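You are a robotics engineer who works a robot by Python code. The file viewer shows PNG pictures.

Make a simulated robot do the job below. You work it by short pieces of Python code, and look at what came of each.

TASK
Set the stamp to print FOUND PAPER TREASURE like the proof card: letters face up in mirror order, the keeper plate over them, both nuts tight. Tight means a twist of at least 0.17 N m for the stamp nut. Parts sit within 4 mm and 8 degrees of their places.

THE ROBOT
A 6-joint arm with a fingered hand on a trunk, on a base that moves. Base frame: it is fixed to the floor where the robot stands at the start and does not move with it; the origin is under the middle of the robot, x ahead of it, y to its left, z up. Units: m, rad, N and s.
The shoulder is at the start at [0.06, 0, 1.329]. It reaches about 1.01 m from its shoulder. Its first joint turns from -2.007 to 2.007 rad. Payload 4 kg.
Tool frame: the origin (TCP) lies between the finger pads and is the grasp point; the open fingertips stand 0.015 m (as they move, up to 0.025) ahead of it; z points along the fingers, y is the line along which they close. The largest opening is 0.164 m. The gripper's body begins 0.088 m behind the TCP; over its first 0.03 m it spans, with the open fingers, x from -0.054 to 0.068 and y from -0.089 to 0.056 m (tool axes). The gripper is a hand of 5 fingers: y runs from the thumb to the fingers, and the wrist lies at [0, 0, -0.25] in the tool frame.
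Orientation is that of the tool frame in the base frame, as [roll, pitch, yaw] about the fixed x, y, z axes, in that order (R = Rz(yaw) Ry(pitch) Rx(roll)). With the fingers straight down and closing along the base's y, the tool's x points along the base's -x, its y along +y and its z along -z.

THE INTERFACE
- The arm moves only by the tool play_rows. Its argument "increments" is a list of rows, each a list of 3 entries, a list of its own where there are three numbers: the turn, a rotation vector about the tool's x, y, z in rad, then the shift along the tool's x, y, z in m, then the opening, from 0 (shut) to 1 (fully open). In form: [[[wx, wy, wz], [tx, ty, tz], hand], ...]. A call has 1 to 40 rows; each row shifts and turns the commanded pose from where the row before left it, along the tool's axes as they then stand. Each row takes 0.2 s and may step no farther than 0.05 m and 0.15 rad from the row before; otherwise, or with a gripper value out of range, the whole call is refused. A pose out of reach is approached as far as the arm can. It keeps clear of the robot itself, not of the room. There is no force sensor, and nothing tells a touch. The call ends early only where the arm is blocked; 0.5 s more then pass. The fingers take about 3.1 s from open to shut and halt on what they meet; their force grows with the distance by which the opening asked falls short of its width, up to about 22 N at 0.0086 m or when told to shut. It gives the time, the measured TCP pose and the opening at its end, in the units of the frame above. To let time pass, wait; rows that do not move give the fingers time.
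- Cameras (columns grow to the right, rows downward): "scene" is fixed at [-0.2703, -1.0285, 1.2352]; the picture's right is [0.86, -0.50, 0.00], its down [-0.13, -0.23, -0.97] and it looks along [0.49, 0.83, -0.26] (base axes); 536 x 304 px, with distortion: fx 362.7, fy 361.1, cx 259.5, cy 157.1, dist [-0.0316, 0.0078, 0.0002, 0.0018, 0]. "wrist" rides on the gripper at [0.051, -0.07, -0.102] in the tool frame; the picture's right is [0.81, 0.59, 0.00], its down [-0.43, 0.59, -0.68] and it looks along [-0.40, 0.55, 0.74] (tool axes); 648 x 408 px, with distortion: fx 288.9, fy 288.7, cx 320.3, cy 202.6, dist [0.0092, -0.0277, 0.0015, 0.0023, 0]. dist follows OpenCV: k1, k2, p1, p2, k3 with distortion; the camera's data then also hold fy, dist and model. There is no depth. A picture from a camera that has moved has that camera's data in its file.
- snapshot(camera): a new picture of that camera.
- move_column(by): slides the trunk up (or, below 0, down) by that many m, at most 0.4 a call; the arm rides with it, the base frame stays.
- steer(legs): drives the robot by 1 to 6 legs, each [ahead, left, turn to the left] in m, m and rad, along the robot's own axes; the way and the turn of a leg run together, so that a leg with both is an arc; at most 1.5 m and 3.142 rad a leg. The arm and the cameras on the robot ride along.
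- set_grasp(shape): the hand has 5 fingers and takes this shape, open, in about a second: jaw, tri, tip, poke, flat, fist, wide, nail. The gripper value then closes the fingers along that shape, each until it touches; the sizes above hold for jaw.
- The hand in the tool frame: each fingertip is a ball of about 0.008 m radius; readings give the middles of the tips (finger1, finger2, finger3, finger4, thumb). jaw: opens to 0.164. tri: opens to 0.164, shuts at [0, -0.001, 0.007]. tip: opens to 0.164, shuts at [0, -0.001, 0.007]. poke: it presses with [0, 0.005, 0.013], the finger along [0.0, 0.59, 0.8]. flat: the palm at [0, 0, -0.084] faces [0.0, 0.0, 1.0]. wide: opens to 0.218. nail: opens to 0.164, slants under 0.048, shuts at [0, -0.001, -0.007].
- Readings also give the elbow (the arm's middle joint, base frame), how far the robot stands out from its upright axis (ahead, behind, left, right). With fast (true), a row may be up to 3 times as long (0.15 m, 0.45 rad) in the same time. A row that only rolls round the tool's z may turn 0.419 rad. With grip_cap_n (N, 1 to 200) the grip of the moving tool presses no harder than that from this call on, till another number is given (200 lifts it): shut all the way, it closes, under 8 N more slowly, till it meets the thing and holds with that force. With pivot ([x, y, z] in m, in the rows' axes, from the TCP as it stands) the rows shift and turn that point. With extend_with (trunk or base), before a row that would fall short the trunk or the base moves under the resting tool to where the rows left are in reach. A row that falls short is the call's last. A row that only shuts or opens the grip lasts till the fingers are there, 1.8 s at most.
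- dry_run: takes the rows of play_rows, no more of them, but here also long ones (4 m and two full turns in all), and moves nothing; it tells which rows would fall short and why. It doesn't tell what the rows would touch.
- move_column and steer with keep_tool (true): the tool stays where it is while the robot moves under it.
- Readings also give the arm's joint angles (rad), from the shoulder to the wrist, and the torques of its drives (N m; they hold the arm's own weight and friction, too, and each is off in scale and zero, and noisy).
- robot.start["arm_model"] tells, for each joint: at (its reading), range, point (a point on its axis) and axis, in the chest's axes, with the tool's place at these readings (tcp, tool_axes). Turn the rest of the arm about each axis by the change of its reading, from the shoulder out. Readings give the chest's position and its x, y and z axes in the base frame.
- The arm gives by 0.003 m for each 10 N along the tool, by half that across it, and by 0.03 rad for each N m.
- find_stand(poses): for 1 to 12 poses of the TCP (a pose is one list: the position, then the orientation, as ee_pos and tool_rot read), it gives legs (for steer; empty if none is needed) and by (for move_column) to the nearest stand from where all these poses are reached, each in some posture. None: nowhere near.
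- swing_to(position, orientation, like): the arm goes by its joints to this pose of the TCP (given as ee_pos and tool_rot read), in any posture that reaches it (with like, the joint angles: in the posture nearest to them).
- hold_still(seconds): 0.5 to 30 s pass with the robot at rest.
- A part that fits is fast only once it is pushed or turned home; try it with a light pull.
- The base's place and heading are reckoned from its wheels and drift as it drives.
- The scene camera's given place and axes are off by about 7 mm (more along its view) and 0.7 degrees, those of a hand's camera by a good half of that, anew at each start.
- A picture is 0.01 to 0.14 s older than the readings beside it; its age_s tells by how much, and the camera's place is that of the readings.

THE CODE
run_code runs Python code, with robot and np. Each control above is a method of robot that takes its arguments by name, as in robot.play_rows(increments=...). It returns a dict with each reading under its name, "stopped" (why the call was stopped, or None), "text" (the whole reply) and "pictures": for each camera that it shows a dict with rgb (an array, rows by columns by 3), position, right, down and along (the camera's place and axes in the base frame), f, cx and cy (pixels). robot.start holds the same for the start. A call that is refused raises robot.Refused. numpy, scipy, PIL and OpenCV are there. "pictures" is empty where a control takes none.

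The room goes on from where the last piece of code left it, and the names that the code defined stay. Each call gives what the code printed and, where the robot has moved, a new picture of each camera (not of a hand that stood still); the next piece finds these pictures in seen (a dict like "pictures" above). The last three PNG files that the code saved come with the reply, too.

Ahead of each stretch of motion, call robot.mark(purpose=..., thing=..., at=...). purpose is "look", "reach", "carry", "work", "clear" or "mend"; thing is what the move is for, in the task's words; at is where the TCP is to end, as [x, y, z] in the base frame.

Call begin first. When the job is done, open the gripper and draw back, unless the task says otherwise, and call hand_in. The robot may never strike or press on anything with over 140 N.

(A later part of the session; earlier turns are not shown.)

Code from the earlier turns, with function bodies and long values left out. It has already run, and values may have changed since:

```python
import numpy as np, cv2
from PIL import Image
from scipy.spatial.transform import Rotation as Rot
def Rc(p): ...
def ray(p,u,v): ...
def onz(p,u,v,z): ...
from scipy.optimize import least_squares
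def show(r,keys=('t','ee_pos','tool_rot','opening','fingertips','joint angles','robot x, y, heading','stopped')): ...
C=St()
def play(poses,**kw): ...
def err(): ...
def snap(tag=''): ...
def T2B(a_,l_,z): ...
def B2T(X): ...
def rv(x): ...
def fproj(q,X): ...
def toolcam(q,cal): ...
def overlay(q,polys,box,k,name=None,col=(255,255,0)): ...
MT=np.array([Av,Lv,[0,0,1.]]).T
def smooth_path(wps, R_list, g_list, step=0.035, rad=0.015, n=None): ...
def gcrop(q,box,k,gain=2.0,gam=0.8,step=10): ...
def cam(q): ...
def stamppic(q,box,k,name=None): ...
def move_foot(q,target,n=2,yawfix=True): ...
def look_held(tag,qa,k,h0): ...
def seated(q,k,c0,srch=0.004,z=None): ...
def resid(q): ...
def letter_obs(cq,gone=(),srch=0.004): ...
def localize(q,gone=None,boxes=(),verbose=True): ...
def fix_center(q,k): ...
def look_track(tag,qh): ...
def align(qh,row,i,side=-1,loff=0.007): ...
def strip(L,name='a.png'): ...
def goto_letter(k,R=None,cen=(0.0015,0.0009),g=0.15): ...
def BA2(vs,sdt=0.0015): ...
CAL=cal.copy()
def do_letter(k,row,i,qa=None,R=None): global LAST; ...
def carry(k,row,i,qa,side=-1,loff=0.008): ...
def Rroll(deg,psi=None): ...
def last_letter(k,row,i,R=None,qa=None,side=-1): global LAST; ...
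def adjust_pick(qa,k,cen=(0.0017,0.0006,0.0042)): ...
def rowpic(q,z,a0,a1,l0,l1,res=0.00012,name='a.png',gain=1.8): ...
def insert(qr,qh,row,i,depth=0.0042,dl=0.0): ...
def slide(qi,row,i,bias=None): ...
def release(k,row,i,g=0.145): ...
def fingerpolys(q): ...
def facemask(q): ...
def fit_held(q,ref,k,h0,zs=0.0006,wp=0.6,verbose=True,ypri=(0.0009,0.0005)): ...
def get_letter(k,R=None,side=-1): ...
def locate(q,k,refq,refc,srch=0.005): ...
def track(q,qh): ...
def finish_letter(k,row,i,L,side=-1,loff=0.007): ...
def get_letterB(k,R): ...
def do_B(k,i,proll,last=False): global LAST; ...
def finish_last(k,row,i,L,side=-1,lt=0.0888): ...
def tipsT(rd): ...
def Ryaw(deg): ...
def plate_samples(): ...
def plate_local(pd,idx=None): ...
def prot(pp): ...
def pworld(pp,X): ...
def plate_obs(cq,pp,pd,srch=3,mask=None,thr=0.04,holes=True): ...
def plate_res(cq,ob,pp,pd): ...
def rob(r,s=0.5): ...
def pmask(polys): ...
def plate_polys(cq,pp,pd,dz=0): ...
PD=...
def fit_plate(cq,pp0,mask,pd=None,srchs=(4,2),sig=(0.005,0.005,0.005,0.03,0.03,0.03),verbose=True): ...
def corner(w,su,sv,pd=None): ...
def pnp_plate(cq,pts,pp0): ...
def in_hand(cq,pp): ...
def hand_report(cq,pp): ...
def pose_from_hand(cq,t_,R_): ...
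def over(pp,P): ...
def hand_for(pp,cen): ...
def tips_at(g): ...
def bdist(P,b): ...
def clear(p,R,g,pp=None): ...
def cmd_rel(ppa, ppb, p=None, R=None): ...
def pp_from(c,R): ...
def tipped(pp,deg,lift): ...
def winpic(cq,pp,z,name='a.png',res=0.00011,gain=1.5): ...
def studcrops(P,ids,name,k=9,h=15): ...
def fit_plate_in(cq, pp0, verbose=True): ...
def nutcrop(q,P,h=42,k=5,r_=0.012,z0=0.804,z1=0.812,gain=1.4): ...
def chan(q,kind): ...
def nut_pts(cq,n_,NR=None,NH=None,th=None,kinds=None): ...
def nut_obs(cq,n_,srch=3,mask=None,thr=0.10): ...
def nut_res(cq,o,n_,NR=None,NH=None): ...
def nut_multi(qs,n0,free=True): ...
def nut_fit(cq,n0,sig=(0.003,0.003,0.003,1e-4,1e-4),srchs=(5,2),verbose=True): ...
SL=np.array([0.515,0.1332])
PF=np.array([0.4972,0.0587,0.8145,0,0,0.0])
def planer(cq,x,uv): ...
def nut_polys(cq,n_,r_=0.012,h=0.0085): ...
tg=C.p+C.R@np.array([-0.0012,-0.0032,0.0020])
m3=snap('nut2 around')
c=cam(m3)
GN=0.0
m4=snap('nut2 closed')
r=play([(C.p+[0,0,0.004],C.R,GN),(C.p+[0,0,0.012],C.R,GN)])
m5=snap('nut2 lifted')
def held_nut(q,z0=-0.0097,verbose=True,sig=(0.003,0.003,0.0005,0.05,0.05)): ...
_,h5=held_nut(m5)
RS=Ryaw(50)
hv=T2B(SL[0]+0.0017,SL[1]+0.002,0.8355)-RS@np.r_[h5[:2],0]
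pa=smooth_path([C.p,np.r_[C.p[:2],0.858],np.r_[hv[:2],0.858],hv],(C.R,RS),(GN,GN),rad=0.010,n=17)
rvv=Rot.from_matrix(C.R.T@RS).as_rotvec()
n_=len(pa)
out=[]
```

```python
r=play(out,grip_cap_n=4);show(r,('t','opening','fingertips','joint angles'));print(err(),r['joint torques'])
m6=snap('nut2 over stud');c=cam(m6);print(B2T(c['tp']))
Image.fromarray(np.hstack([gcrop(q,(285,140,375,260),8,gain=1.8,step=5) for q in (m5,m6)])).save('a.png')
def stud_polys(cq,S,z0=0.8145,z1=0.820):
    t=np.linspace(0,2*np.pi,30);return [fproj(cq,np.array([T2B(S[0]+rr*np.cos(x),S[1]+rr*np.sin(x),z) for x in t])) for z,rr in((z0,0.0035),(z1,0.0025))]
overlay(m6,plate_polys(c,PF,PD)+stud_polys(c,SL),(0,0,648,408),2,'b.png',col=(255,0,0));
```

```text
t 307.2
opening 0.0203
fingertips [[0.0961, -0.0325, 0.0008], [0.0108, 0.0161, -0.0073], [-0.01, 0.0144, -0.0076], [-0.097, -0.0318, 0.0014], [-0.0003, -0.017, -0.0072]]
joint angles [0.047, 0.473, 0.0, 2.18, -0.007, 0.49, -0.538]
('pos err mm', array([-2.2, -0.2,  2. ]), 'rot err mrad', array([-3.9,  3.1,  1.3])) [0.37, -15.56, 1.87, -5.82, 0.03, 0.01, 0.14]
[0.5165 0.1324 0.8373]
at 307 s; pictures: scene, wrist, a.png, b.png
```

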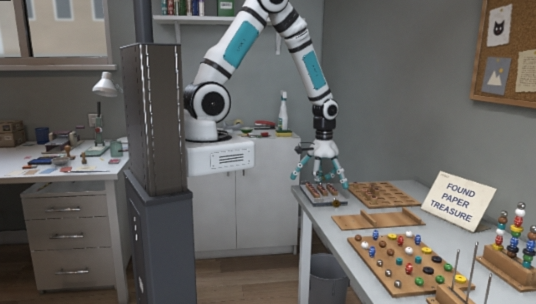

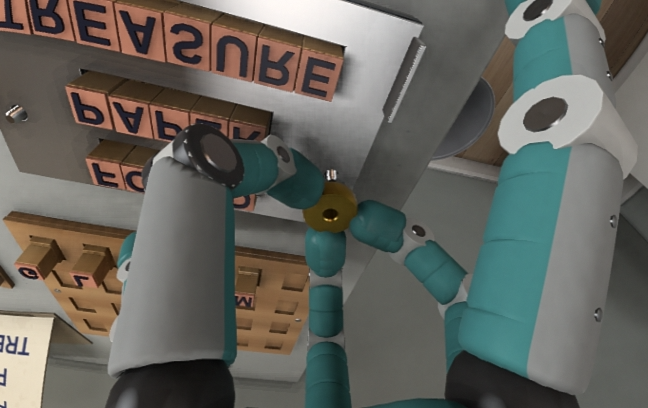

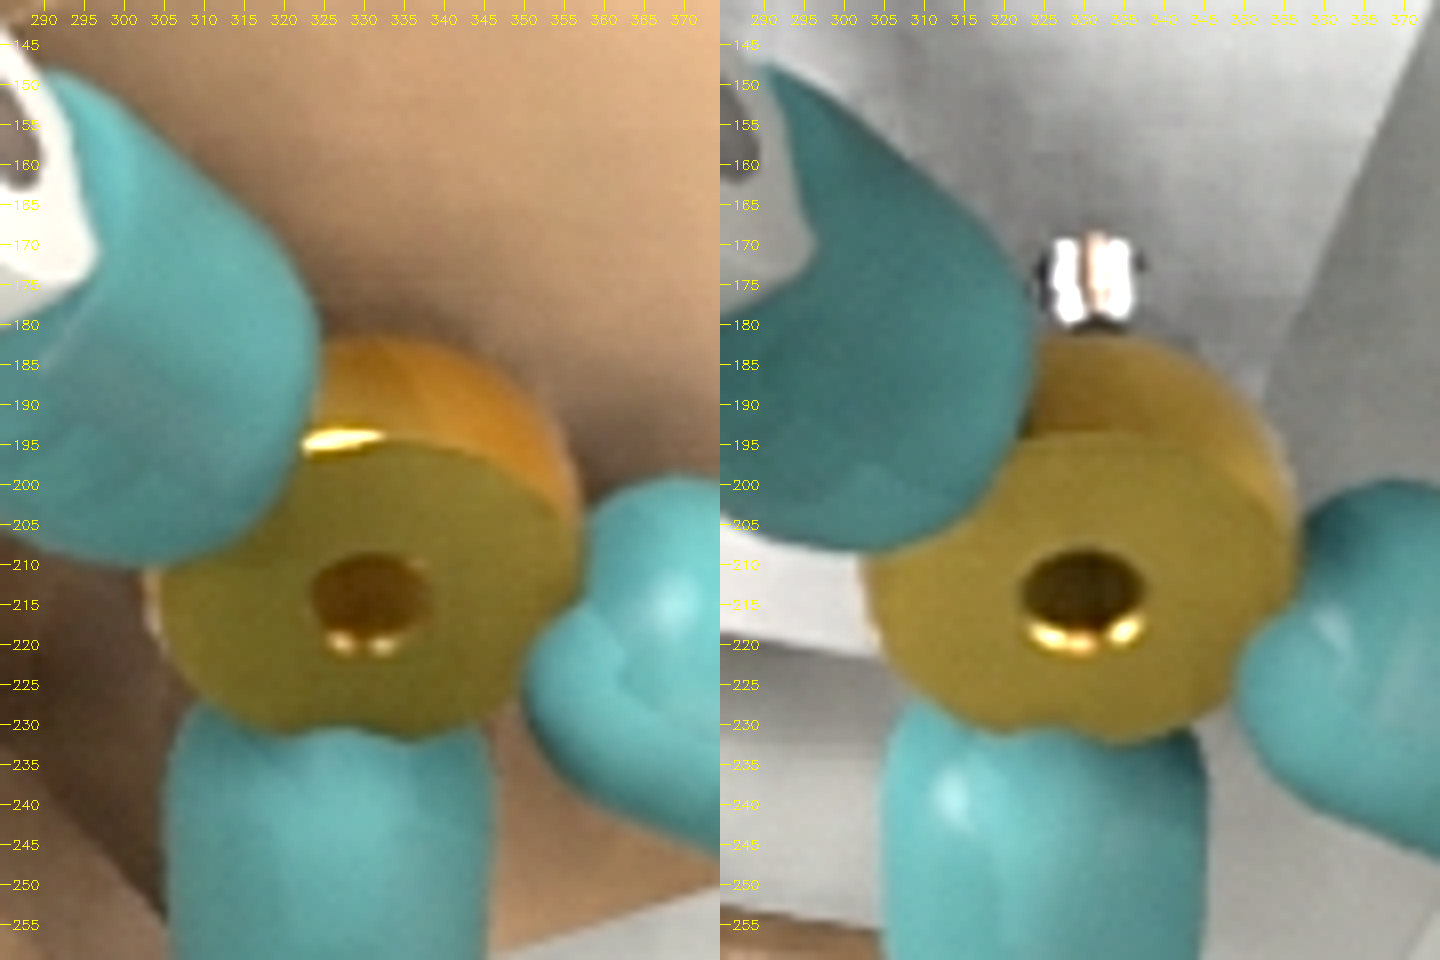

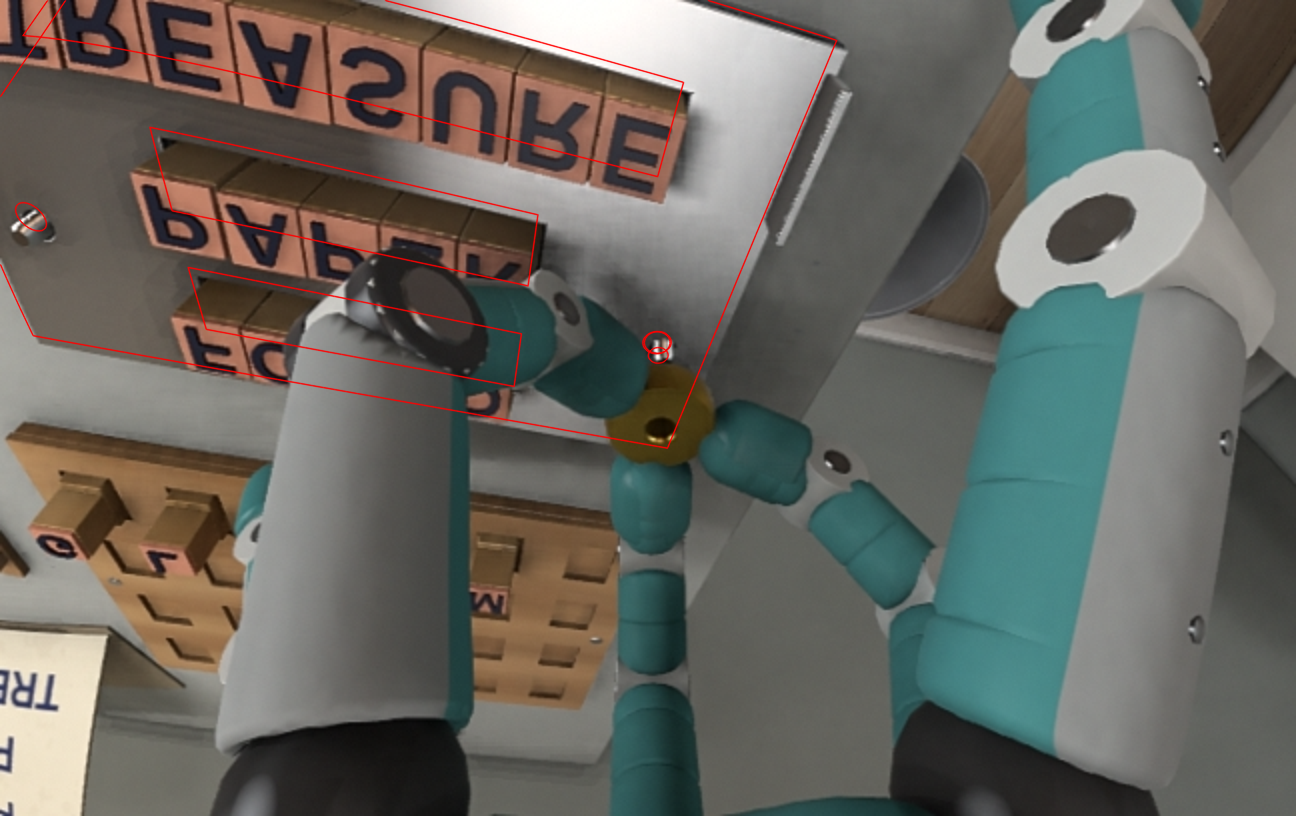

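```python
def letter_mask(cq,m=None):
    m=np.zeros((408,648),np.float32) if m is None else m.copy()
    cp_=B2T(cq['position'])
    for (a0,a1,l0,l1) in [(0.5205,0.540,0.018,0.0995),(0.4875,0.507,0.018,0.0995),(0.4545,0.474,-0.005,0.1225)]:
        # leave the window sides that face the camera free
        if cp_[0]<a0: a0+=0.005
        if cp_[0]>a1: a1-=0.005
        if cp_[1]<l0: l0+=0.005
        if cp_[1]>l1: l1-=0.005
        B_=np.array([T2B(a_,l_,z_) for a_ in(a0,a1) for l_ in(l0,l1) for z_ in(0.8145,0.830)]);cc=(B_-cq['position'])@Rc(cq)
        if (cc[:,2]>0.02).all(): cv2.fillConvexPoly(m,cv2.convexHull(np.clip(fproj(cq,B_),-3000,3000).round().astype(np.int32)),1)
    return m
MN=pmask([[(140,150),(185,118),(290,130),(330,175),(362,190),(440,215),(500,70),(500,0),(648,0),(648,408),(100,408)],[(400,30),(430,30),(400,128),(378,122)]])
ppa,oa=fit_plate(c,PF,letter_mask(c,MN),srchs=(6,3,2),sig=(0.003,0.003,0.002,0.004,0.004,0.006))
holeL=pworld(ppa,np.array([[0.0178,0.0745,0]]))[0];print('hole',B2T(holeL).round(4))
# stud seen directly: middle of the base hole and near rim of the top
print('direct',B2T(onz(c,330.8,173.3,ppa[2])).round(4))
ct=toolcam(m6,CAL)
def nut_top_tool(q,uv,z): 
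    o,d=ray(toolcam(q,CAL),*uv);return o+d*(z-o[2])/d[2]
ht=nut_top_tool(m6,(330.0,214.2),-0.0095);print('nut top in tool',(ht*1000).round(1));_,h6=held_nut(m6)
nb=c['tp']+c['tR']@(ht+[0,0,0.0087]);print('nut bottom',B2T(nb).round(4))
overlay(m6,plate_polys(c,ppa,PD)+stud_polys(c,B2T(holeL),ppa[2],ppa[2]+0.0055),(0,0,450,260),3,'b.png',col=(255,0,0));
nn=np.r_[MT.T@(c['tp']+c['tR']@ht),0,0]
overlay(m6,nut_polys(c,nn)+stud_polys(c,B2T(holeL),ppa[2],ppa[2]+0.0055),(290,155,370,240),12,'a.png',col=(0,255,255));
```

```text
plate [0.4983 0.061  0.8156] tilt deg [-0.01 -0.31] yaw -0.06 n 142 med 0.14
hole [0.5162 0.1354 0.8156]
direct [0.5155 0.1346 0.8156]
nut top in tool [ 1.8 -0.5 -9.5]
nut [0.5158 0.1334 0.8462] tilt [-0.6 -0.9] top in tool [ 1.2  0.3 -8.9] n 24 med 0.3
nut bottom [0.5148 0.1332 0.8381]
at 307 s; pictures: b.png, a.png
```

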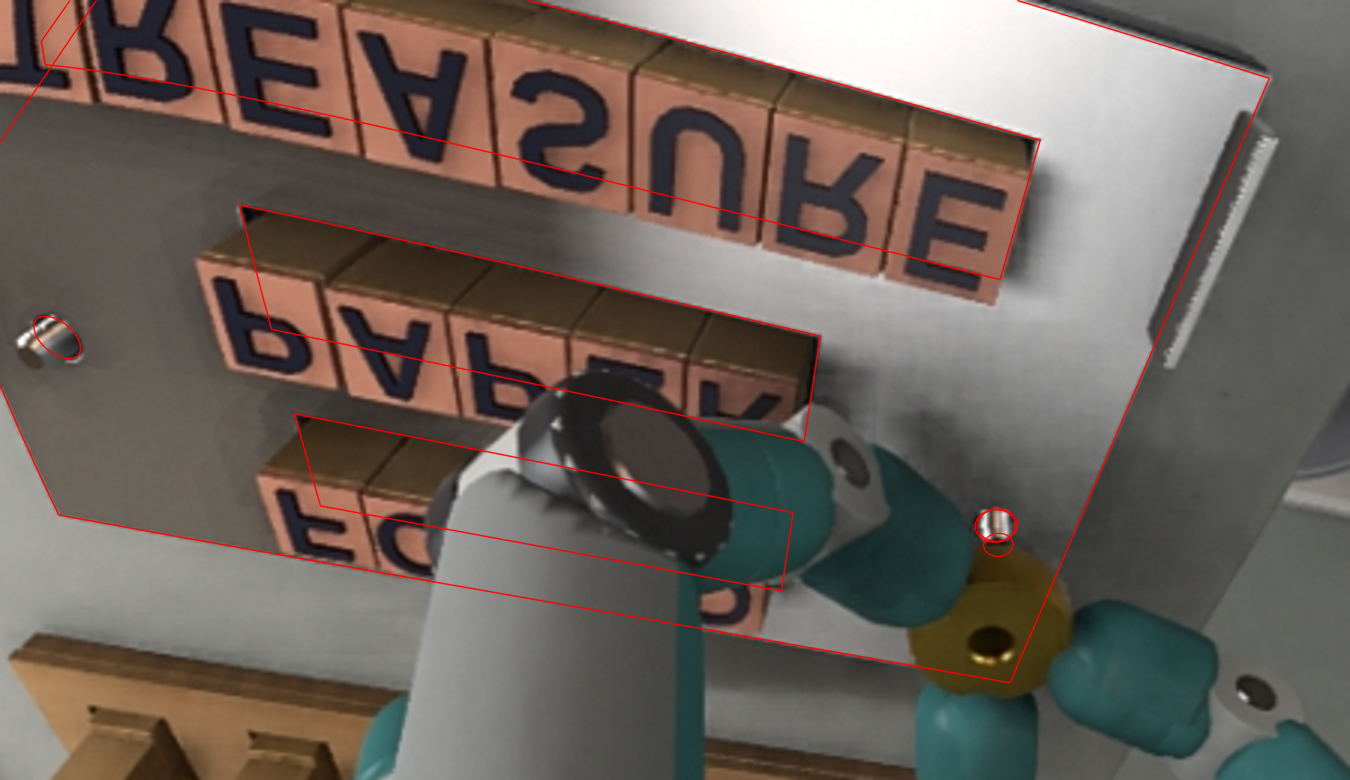

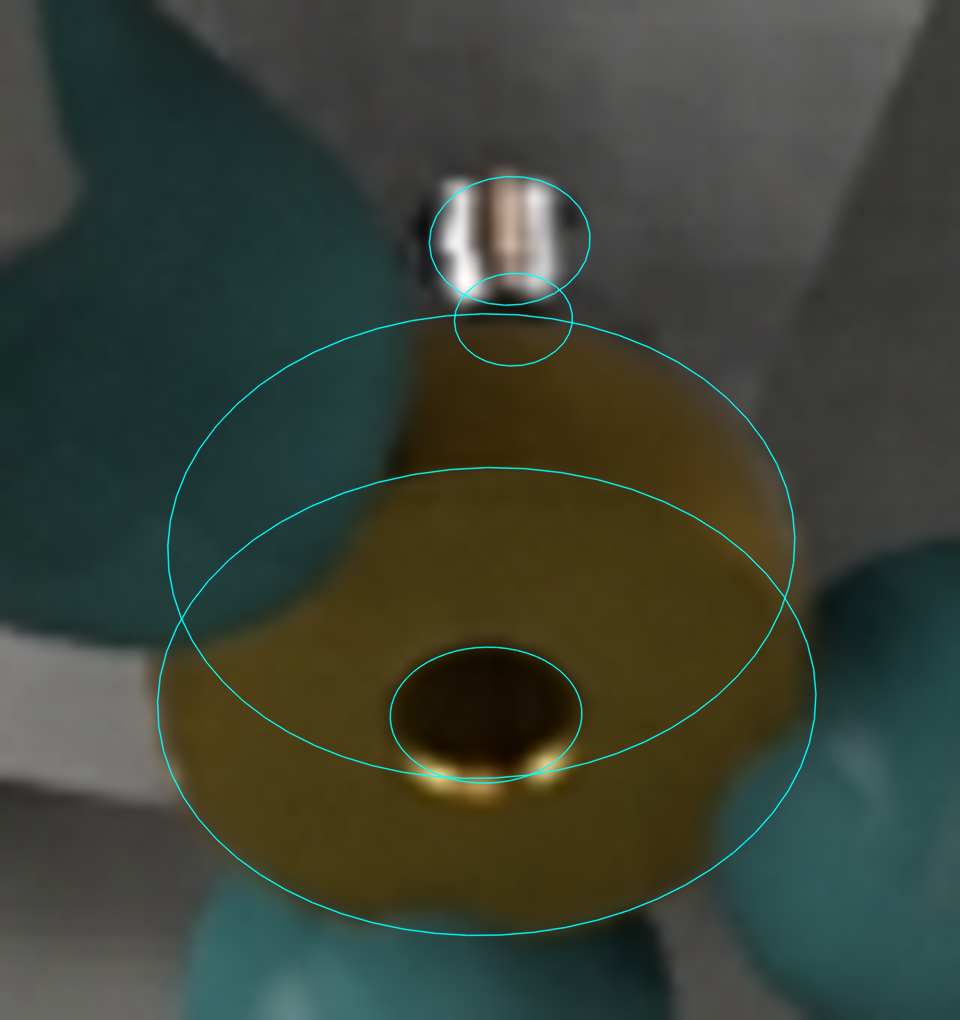

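```python
tg=C.p+T2B(0.0006,0.0015,-0.0138)
r=play([(tg+[0,0,0.008],C.R,GN),(tg+[0,0,0.002],C.R,GN),(tg,C.R,GN)]);show(r,('t','opening'));print(err(),r['joint torques'])
HT=np.array([0.0015,-0.0001,-0.0092])
def nut_vs_stud(tag,sg=1,mask=None,uv=None):
    q=snap(tag);c=cam(q)
    ppa,oa=fit_plate(c,PF,letter_mask(c,MN if mask is None else mask),srchs=(6,3,2),sig=(0.003,0.003,0.002,0.004,0.004,0.006))
    hole=B2T(pworld(ppa,np.array([[0.0175,sg*0.0741,0]]))[0]);nt=B2T(c['tp']+c['tR']@HT)
    print('stud',hole.round(4),'nut top',nt.round(4),'off mm',((hole-nt)[:2]*1000).round(1),'nut bottom over plate',round((nt[2]-0.0085-hole[2])*1000,1))
    q['ppa']=ppa;return q,c,hole,nt
m7,c,hole,nt=nut_vs_stud('nut2 low')
overlay(m7,plate_polys(c,m7['ppa'],PD),(0,0,450,260),3,'b.png',col=(255,0,0));
Image.fromarray(np.hstack([gcrop(q,(285,140,375,260),8,gain=1.8,step=5) for q in (m6,m7)])).save('a.png')
```

```text
t 308.1
opening 0.0204
('pos err mm', array([-2.1, -1.5,  2.2]), 'rot err mrad', array([-3.1,  5.8, -1.7])) [0.11, -14.86, 1.85, -4.72, -0.18, 0.01, 0.17]
plate [0.498  0.06   0.8156] tilt deg [-0.09 -0.07] yaw -0.2 n 107 med 0.08
stud [0.5158 0.1341 0.8155] nut top [0.5161 0.1342 0.8331] off mm [-0.4 -0.1] nut bottom over plate 9.1
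at 308 s; pictures: scene, wrist, b.png, a.png
```

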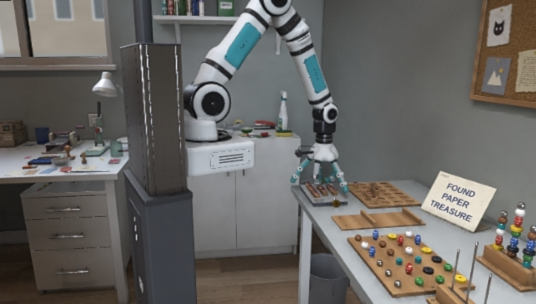

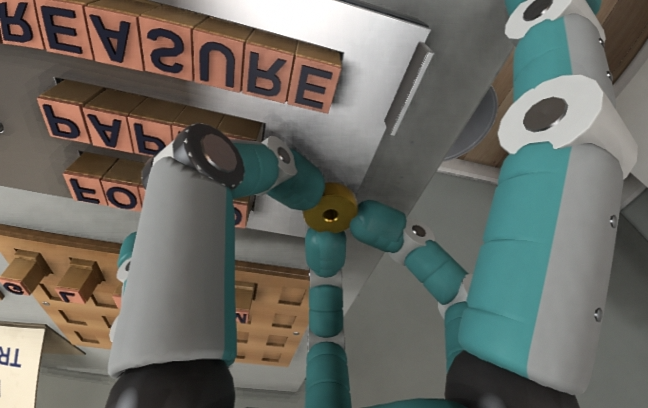

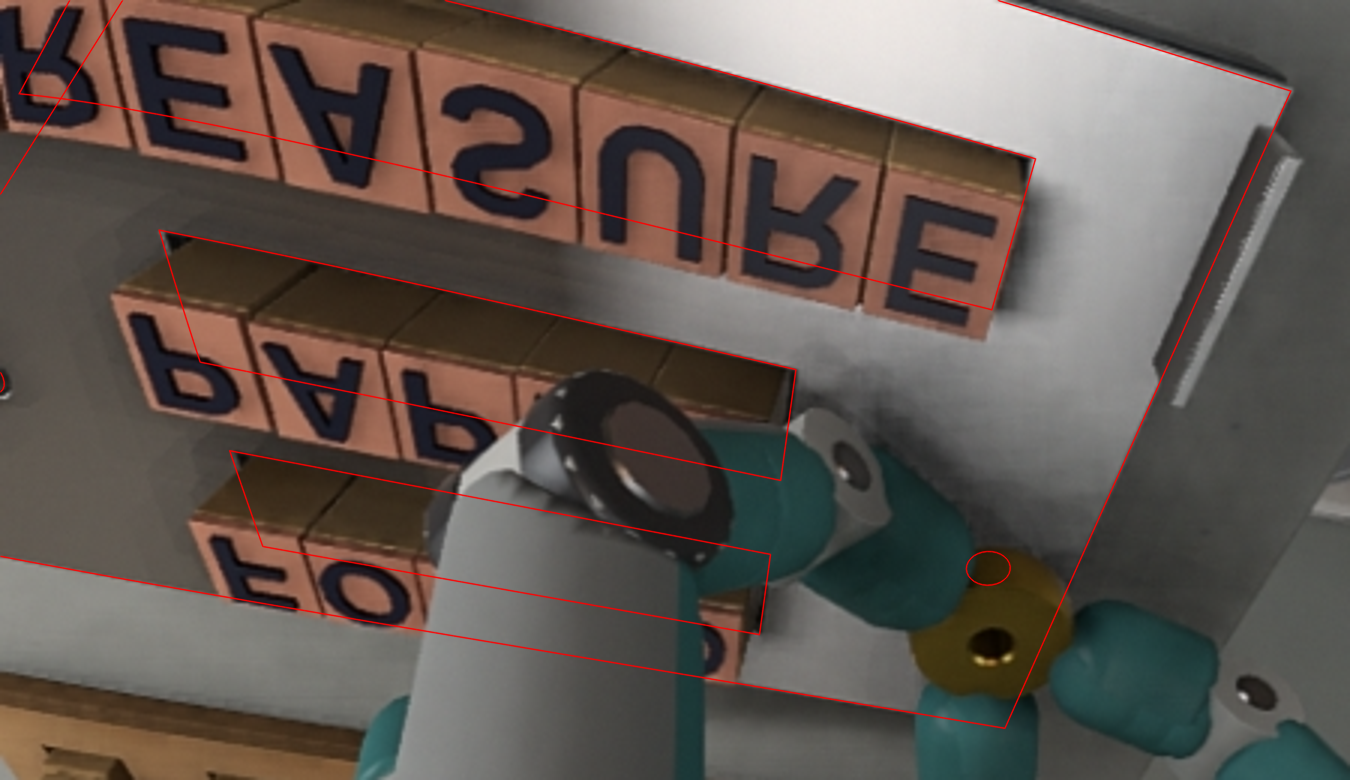

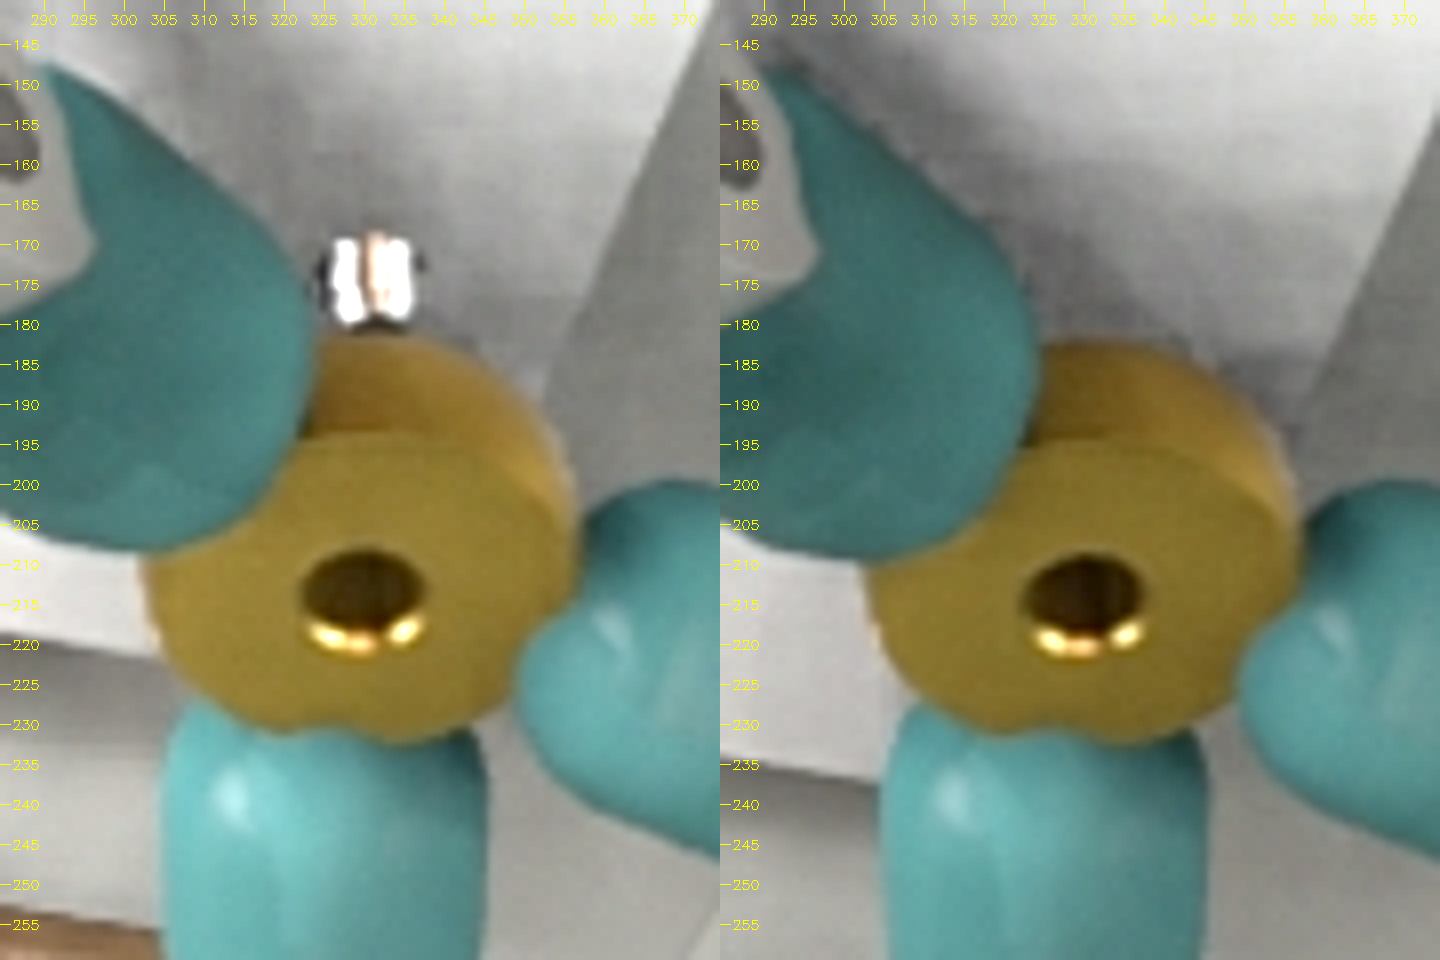

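```python
tg=C.p+T2B(-0.0003,0,-0.005)
r=play([(tg+[0,0,0.003],C.R,GN),(tg+[0,0,0.0013],C.R,GN),(tg,C.R,GN)]);show(r,('t','opening','fingertips'));print(err(),r['joint torques'])
m8,c,hole,nt=nut_vs_stud('nut2 on')
Image.fromarray(np.hstack([gcrop(q,(285,150,375,260),8,gain=1.8,step=5) for q in (m7,m8)])).save('a.png')
```

```text
t 308.9
opening 0.0204
fingertips [[0.0974, -0.0326, 0.0007], [0.0096, 0.0162, -0.0076], [-0.0112, 0.0152, -0.0067], [-0.097, -0.0318, 0.0014], [0.0009, -0.0165, -0.0082]]
('pos err mm', array([-0.5, -0.1,  4.1]), 'rot err mrad', array([-3.1,  5.8, -1.7])) [0.51, -13.76, 1.7, -4.37, 0.01, -0.11, 0.09]
plate [0.4977 0.0597 0.8156] tilt deg [0.05 0.03] yaw -0.23 n 105 med 0.1
stud [0.5155 0.1337 0.8157] nut top [0.5161 0.1352 0.8292] off mm [-0.6 -1.5] nut bottom over plate 5.0
at 309 s; pictures: scene, wrist, a.png
```

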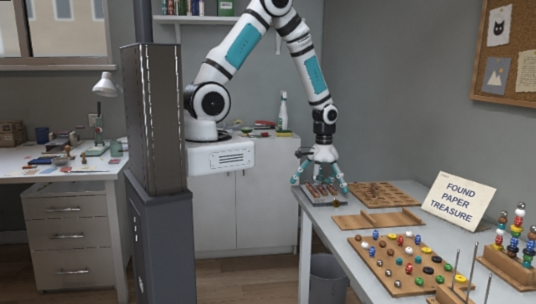

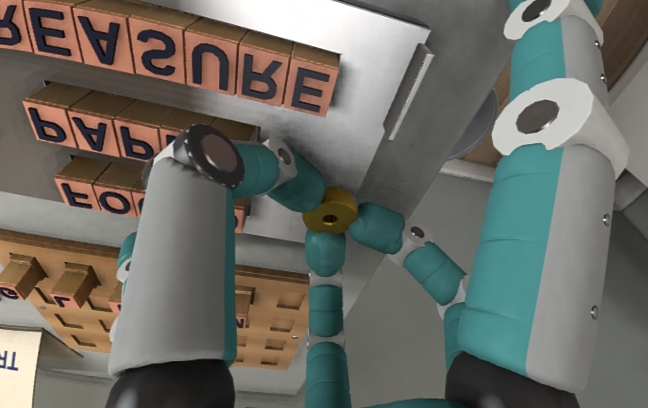

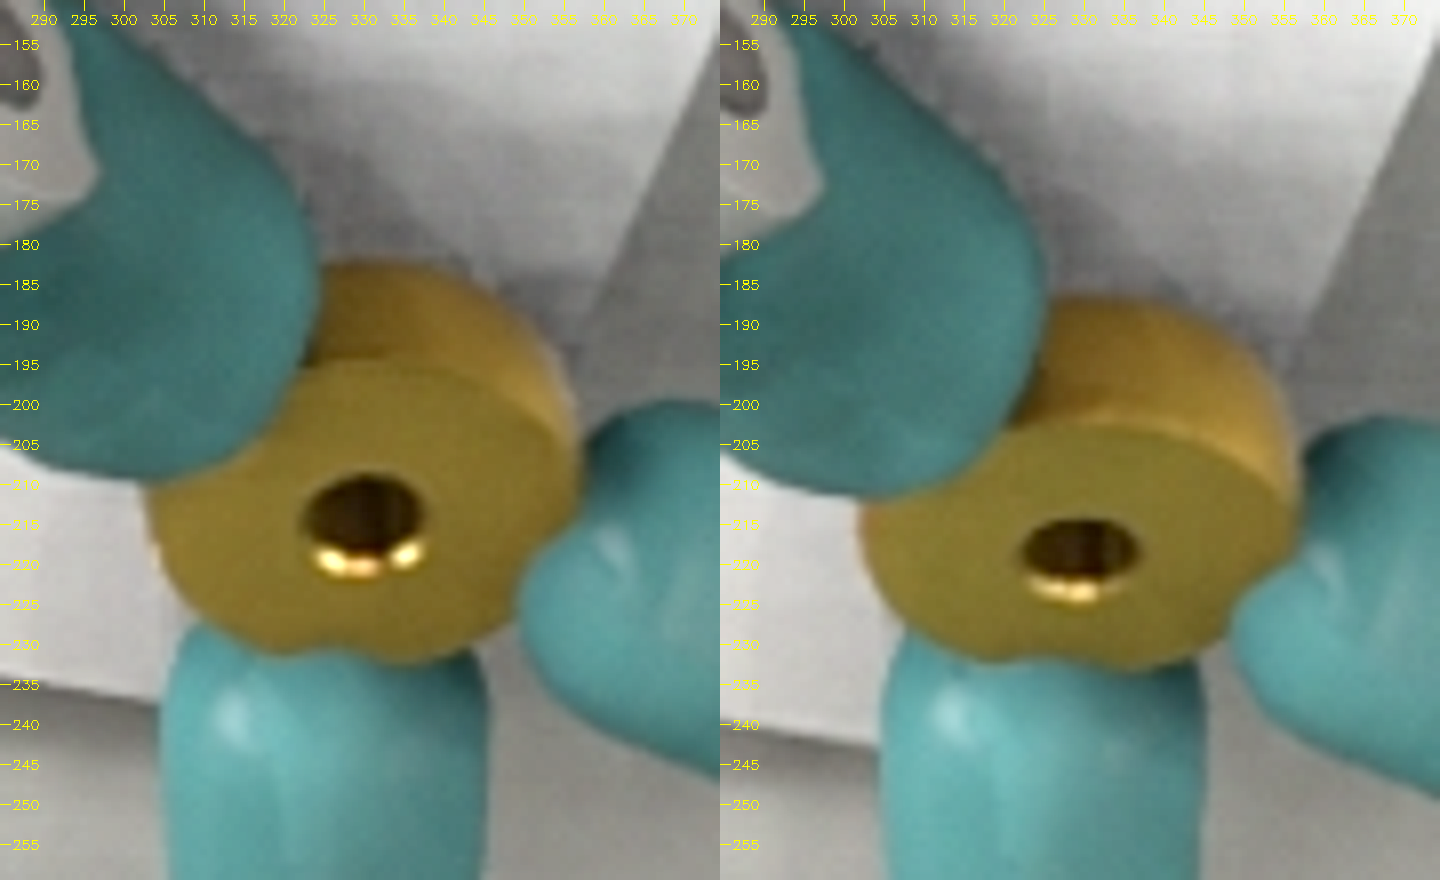

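```python
def nut_fit2(q,n0,NRv=0.0120,NHv=0.0082,hole=None,verbose=True,sig=(0.003,0.003,0.003,0.3,0.3)):
    # outline (brass against plate or fingers), crease between top and wall, and the hole
    cq=cam(q);n_=n0.copy();im=q['rgb'].astype(np.float32)
    q['_yel']=cv2.GaussianBlur(np.log(im[...,1]+10)-np.log(im[...,0]+10),(0,0),0.7);q['_mask0']=np.zeros((408,648),np.float32)
    return cq
from scipy.ndimage import map_coordinates
def show_nut(q,n_,box=(290,165,370,245),k=9,gain=1.8,extra=()):
    cq=cam(q);qq=dict(rgb=np.clip(255*(q['rgb']*gain/255.).clip(0,1)**0.8,0,255).astype(np.uint8))
    return overlay(qq,nut_polys(cq,n_,0.012,0.0082)+list(extra),box,k,col=(0,255,255))
def nut_click(q,top,bot,hole,n0,rt=0.0117,fixz=None):
    cq=cam(q)
    def f(x):
        nn=MT@rv([x[3],x[4],0])[:,2];xb=np.r_[x[:3]-MT.T@nn*0.0079,x[3:5]]
        hc=fproj(cq,MT@x[:3])[0]
        return np.r_[(planer(cq,x,top)-rt)*2500,(planer(cq,xb,bot)-0.0118)*2500,(hc-hole)*2,[] if fixz is None else (x[2]-fixz)/0.0004]
    so=least_squares(f,n0,x_scale=1e-3);x=so.x
    print('nut',x[:3].round(4),'tilt',np.degrees(x[3:]).round(1),'in tool',(cq['tR'].T@(MT@x[:3]-cq['tp'])*1000).round(1),'rms',np.sqrt((so.fun**2).mean()).round(2));return x
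P=lambda x,y,x0=0:((x-x0)/8+285-0.5,y/8+150-0.5)
top7=[P(370,360),P(440,366),P(500,398),P(550,445),P(578,500),P(146,505),P(165,560),P(205,615),P(260,648),P(410,662),P(470,645),P(510,620)]
bot7=[P(370,261),P(430,268),P(490,300),P(540,360)]
x7=nut_click(m7,top7,bot7,np.array(P(363,522)),np.array([0.516,0.134,0.833,0,0]))
top8=[P(*t,720) for t in[(1040,430),(1100,421),(1170,428),(1230,452),(1280,495),(862,535),(880,585),(920,630),(980,660),(1130,671),(1190,655),(1230,630)]]
bot8=[P(*t,720) for t in[(1060,298),(1110,296),(1170,308),(1230,345),(1275,410)]]
x8=nut_click(m8,top8,bot8,np.array(P(1080,558,720)),np.array([0.516,0.135,0.831,0,0.15]))
for q,x in((m7,x7),(m8,x8)):
    nn=rv([x[3],x[4],0])[:,2];h=B2T(pworld(q['ppa'],np.array([[0.0175,0.0741,0]]))[0]);print('bottom centre - stud base',((x[:3]-nn*0.0082-h)*1000).round(1))
Image.fromarray(np.hstack([show_nut(m7,x7),show_nut(m8,x8)])).save('a.png')
```

```text
nut [0.5166 0.1343 0.8327] tilt [ 1.  -1.1] in tool [ 1.1  0.3 -8.8] rms 0.53
nut [0.5162 0.1349 0.8319] tilt [-2.8  8.4] in tool [  1.3  -0.3 -12. ] rms 0.76
bottom centre - stud base [1.  0.3 9. ]
bottom centre - stud base [-0.5  0.9  8.2]
at 309 s; pictures: a.png
```

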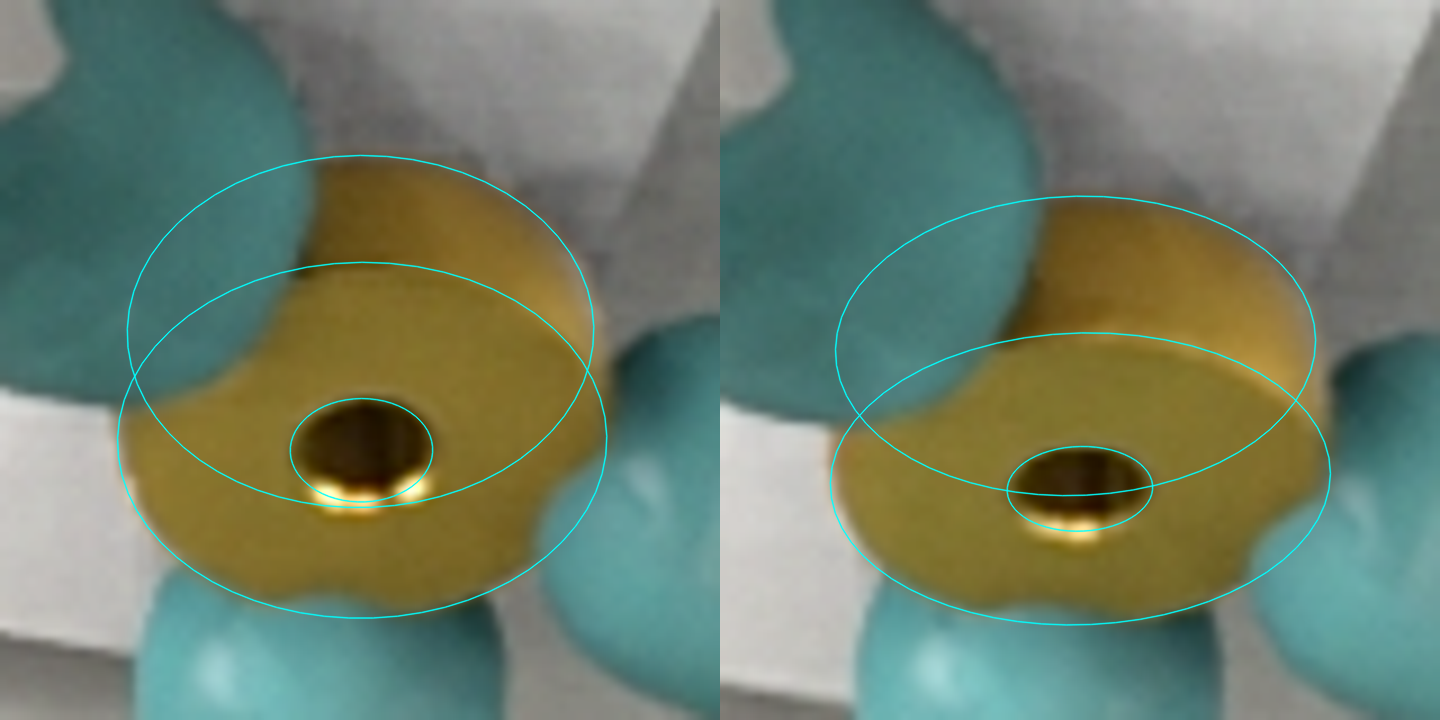

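```python
tg=C.p+T2B(-0.0003,-0.0012,0.0005)
r=play([(tg,C.R,GN)]*3);show(r,('t','opening','fingertips'));print(err(),r['joint torques'])
m9,c,hole,nt=nut_vs_stud('nut2 on')
Image.fromarray(np.hstack([gcrop(q,(285,150,375,260),8,gain=1.8,step=5) for q in (m8,m9)])).save('a.png')
```

```text
t 309.6
opening 0.0198
fingertips [[0.0974, -0.0326, 0.0007], [0.0111, 0.0158, -0.0083], [-0.0105, 0.0142, -0.0076], [-0.097, -0.0318, 0.0014], [0.0001, -0.0175, -0.0078]]
('pos err mm', array([-1.6, -0. ,  3.6]), 'rot err mrad', array([-8.1,  8.8, -0.7])) [0.47, -14.93, 1.75, -5.19, -0.33, -0.24, 0.09]
plate [0.4978 0.0592 0.8169] tilt deg [0.05 0.1 ] yaw 0.06 n 106 med 0.08
stud [0.5152 0.1333 0.817 ] nut top [0.5155 0.134  0.8297] off mm [-0.3 -0.7] nut bottom over plate 4.2
at 310 s; pictures: scene, wrist, a.png
```

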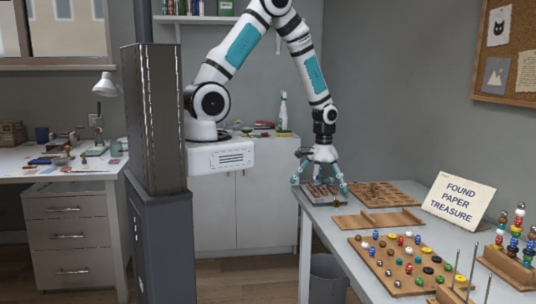

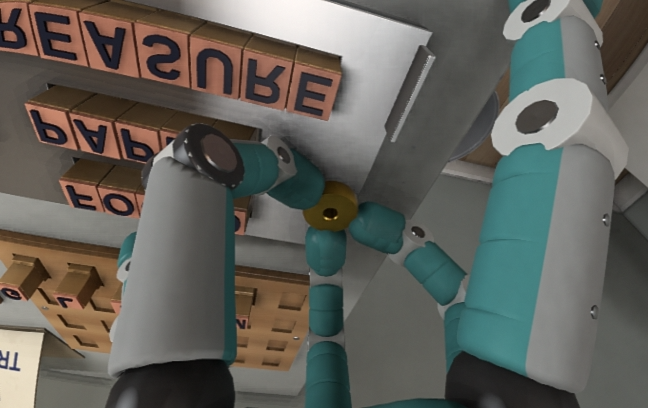

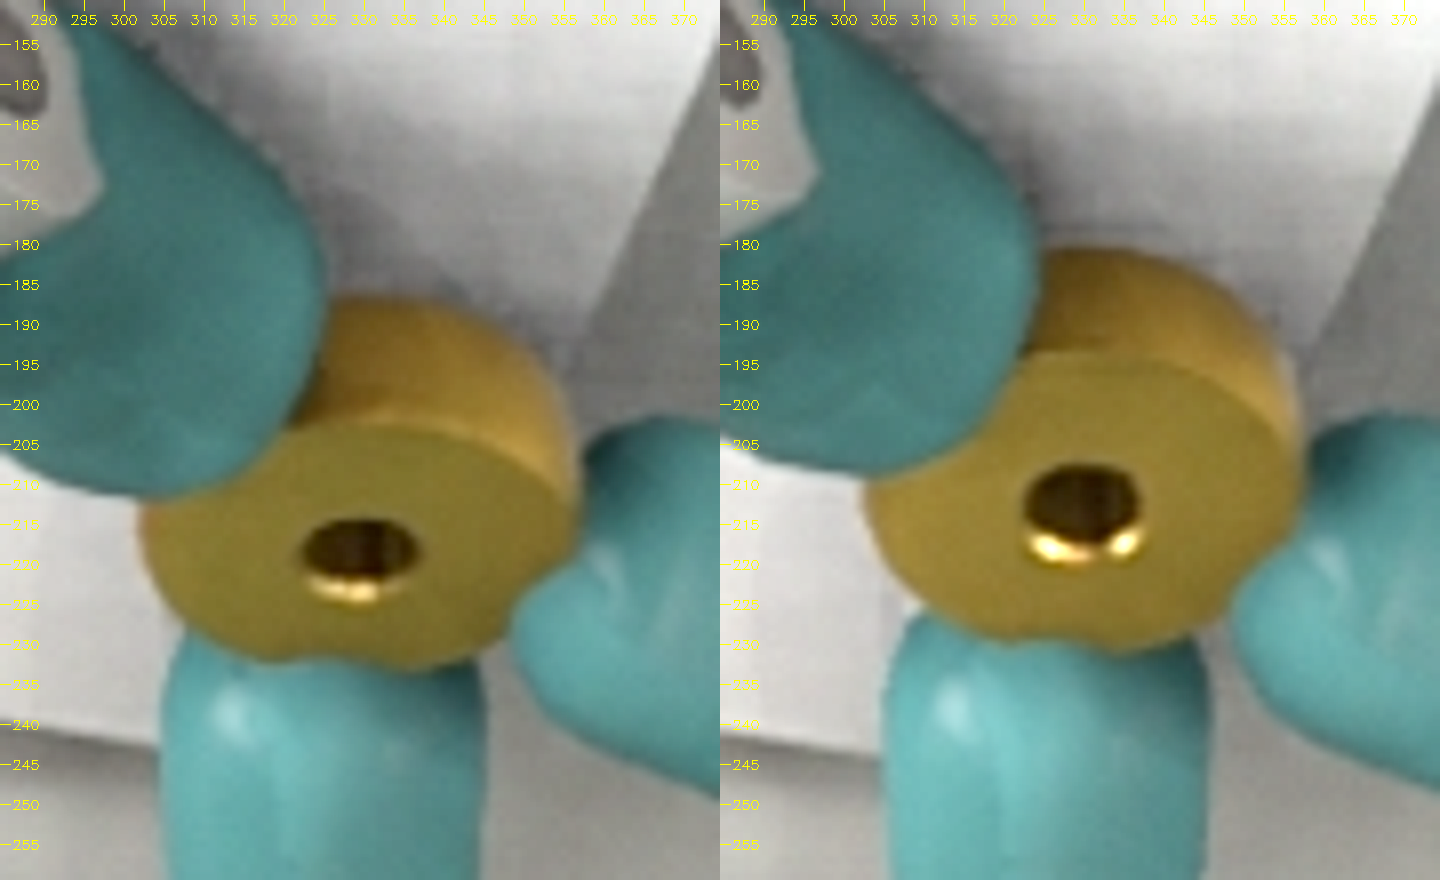

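```python
robot.mark(purpose='clear',thing='stamp nut',at=[float(x) for x in C.p+[0,0,0.032]])
p0_=C.p.copy()
r=play([(p0_,C.R,0.18)]+[(p0_+[0,0,d_],C.R,g_) for d_,g_ in ((0.004,0.19),(0.012,0.22),(0.023,0.27),(0.033,0.29))],grip_cap_n=200)
m10=snap('nut2 left');
r=robot.set_grasp(shape='jaw');C.last=r;C.g=1.0;show(r,('t','ee_pos','opening','joint angles','stopped'))
m11=snap('nut2 open');c=cam(m11)
Image.fromarray(np.hstack([gcrop(q,(280,120,380,230),7,gain=1.6,step=10) for q in (m10,m11)])).save('a.png')
Image.fromarray(m11['rgb']).resize((1296,816),Image.BICUBIC).save('w.png')
print(C.last['text'])
```

```text
t 312.8
ee_pos [0.5273, -0.0675, 0.8507]
opening 0.1563
joint angles [0.049, 0.435, 0.0, 2.185, -0.007, 0.524, -0.539]
stopped None
t: 312.8
ee_pos: [0.5273, -0.0675, 0.8507]
tool_rot: [-3.135, 0.003, 2.067]
opening: 0.1563
shape: jaw
fingertips: [[0.0862, -0.0277, 0.0064], [0.0528, 0.0717, 0.0075], [-0.0521, 0.0722, 0.0073], [-0.0869, -0.0275, 0.0057], [0.0003, -0.0884, 0.0086]]
joint angles: [0.049, 0.435, 0.0, 2.185, -0.007, 0.524, -0.539]
joint torques: [0.12, -15.67, 1.75, -5.73, 0.03, -0.06, 0.16]
elbow: [0.2892, -0.0575, 1.4326]
trunk travel left (down, up): [-0.657, 0.333]
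robot x, y, heading: [0.045, -0.0503, -0.006]
stands out: [0.577, 0.344, 0.312, 0.312]
chest position: [0.0498, -0.0461, 1.1294]
chest axes: [[1.0, -0.0001, -0.0013], [0.0001, 1.0, -0.0007], [0.0013, 0.0007, 1.0]]
at 313 s; pictures: scene, wrist, a.png, w.png
```

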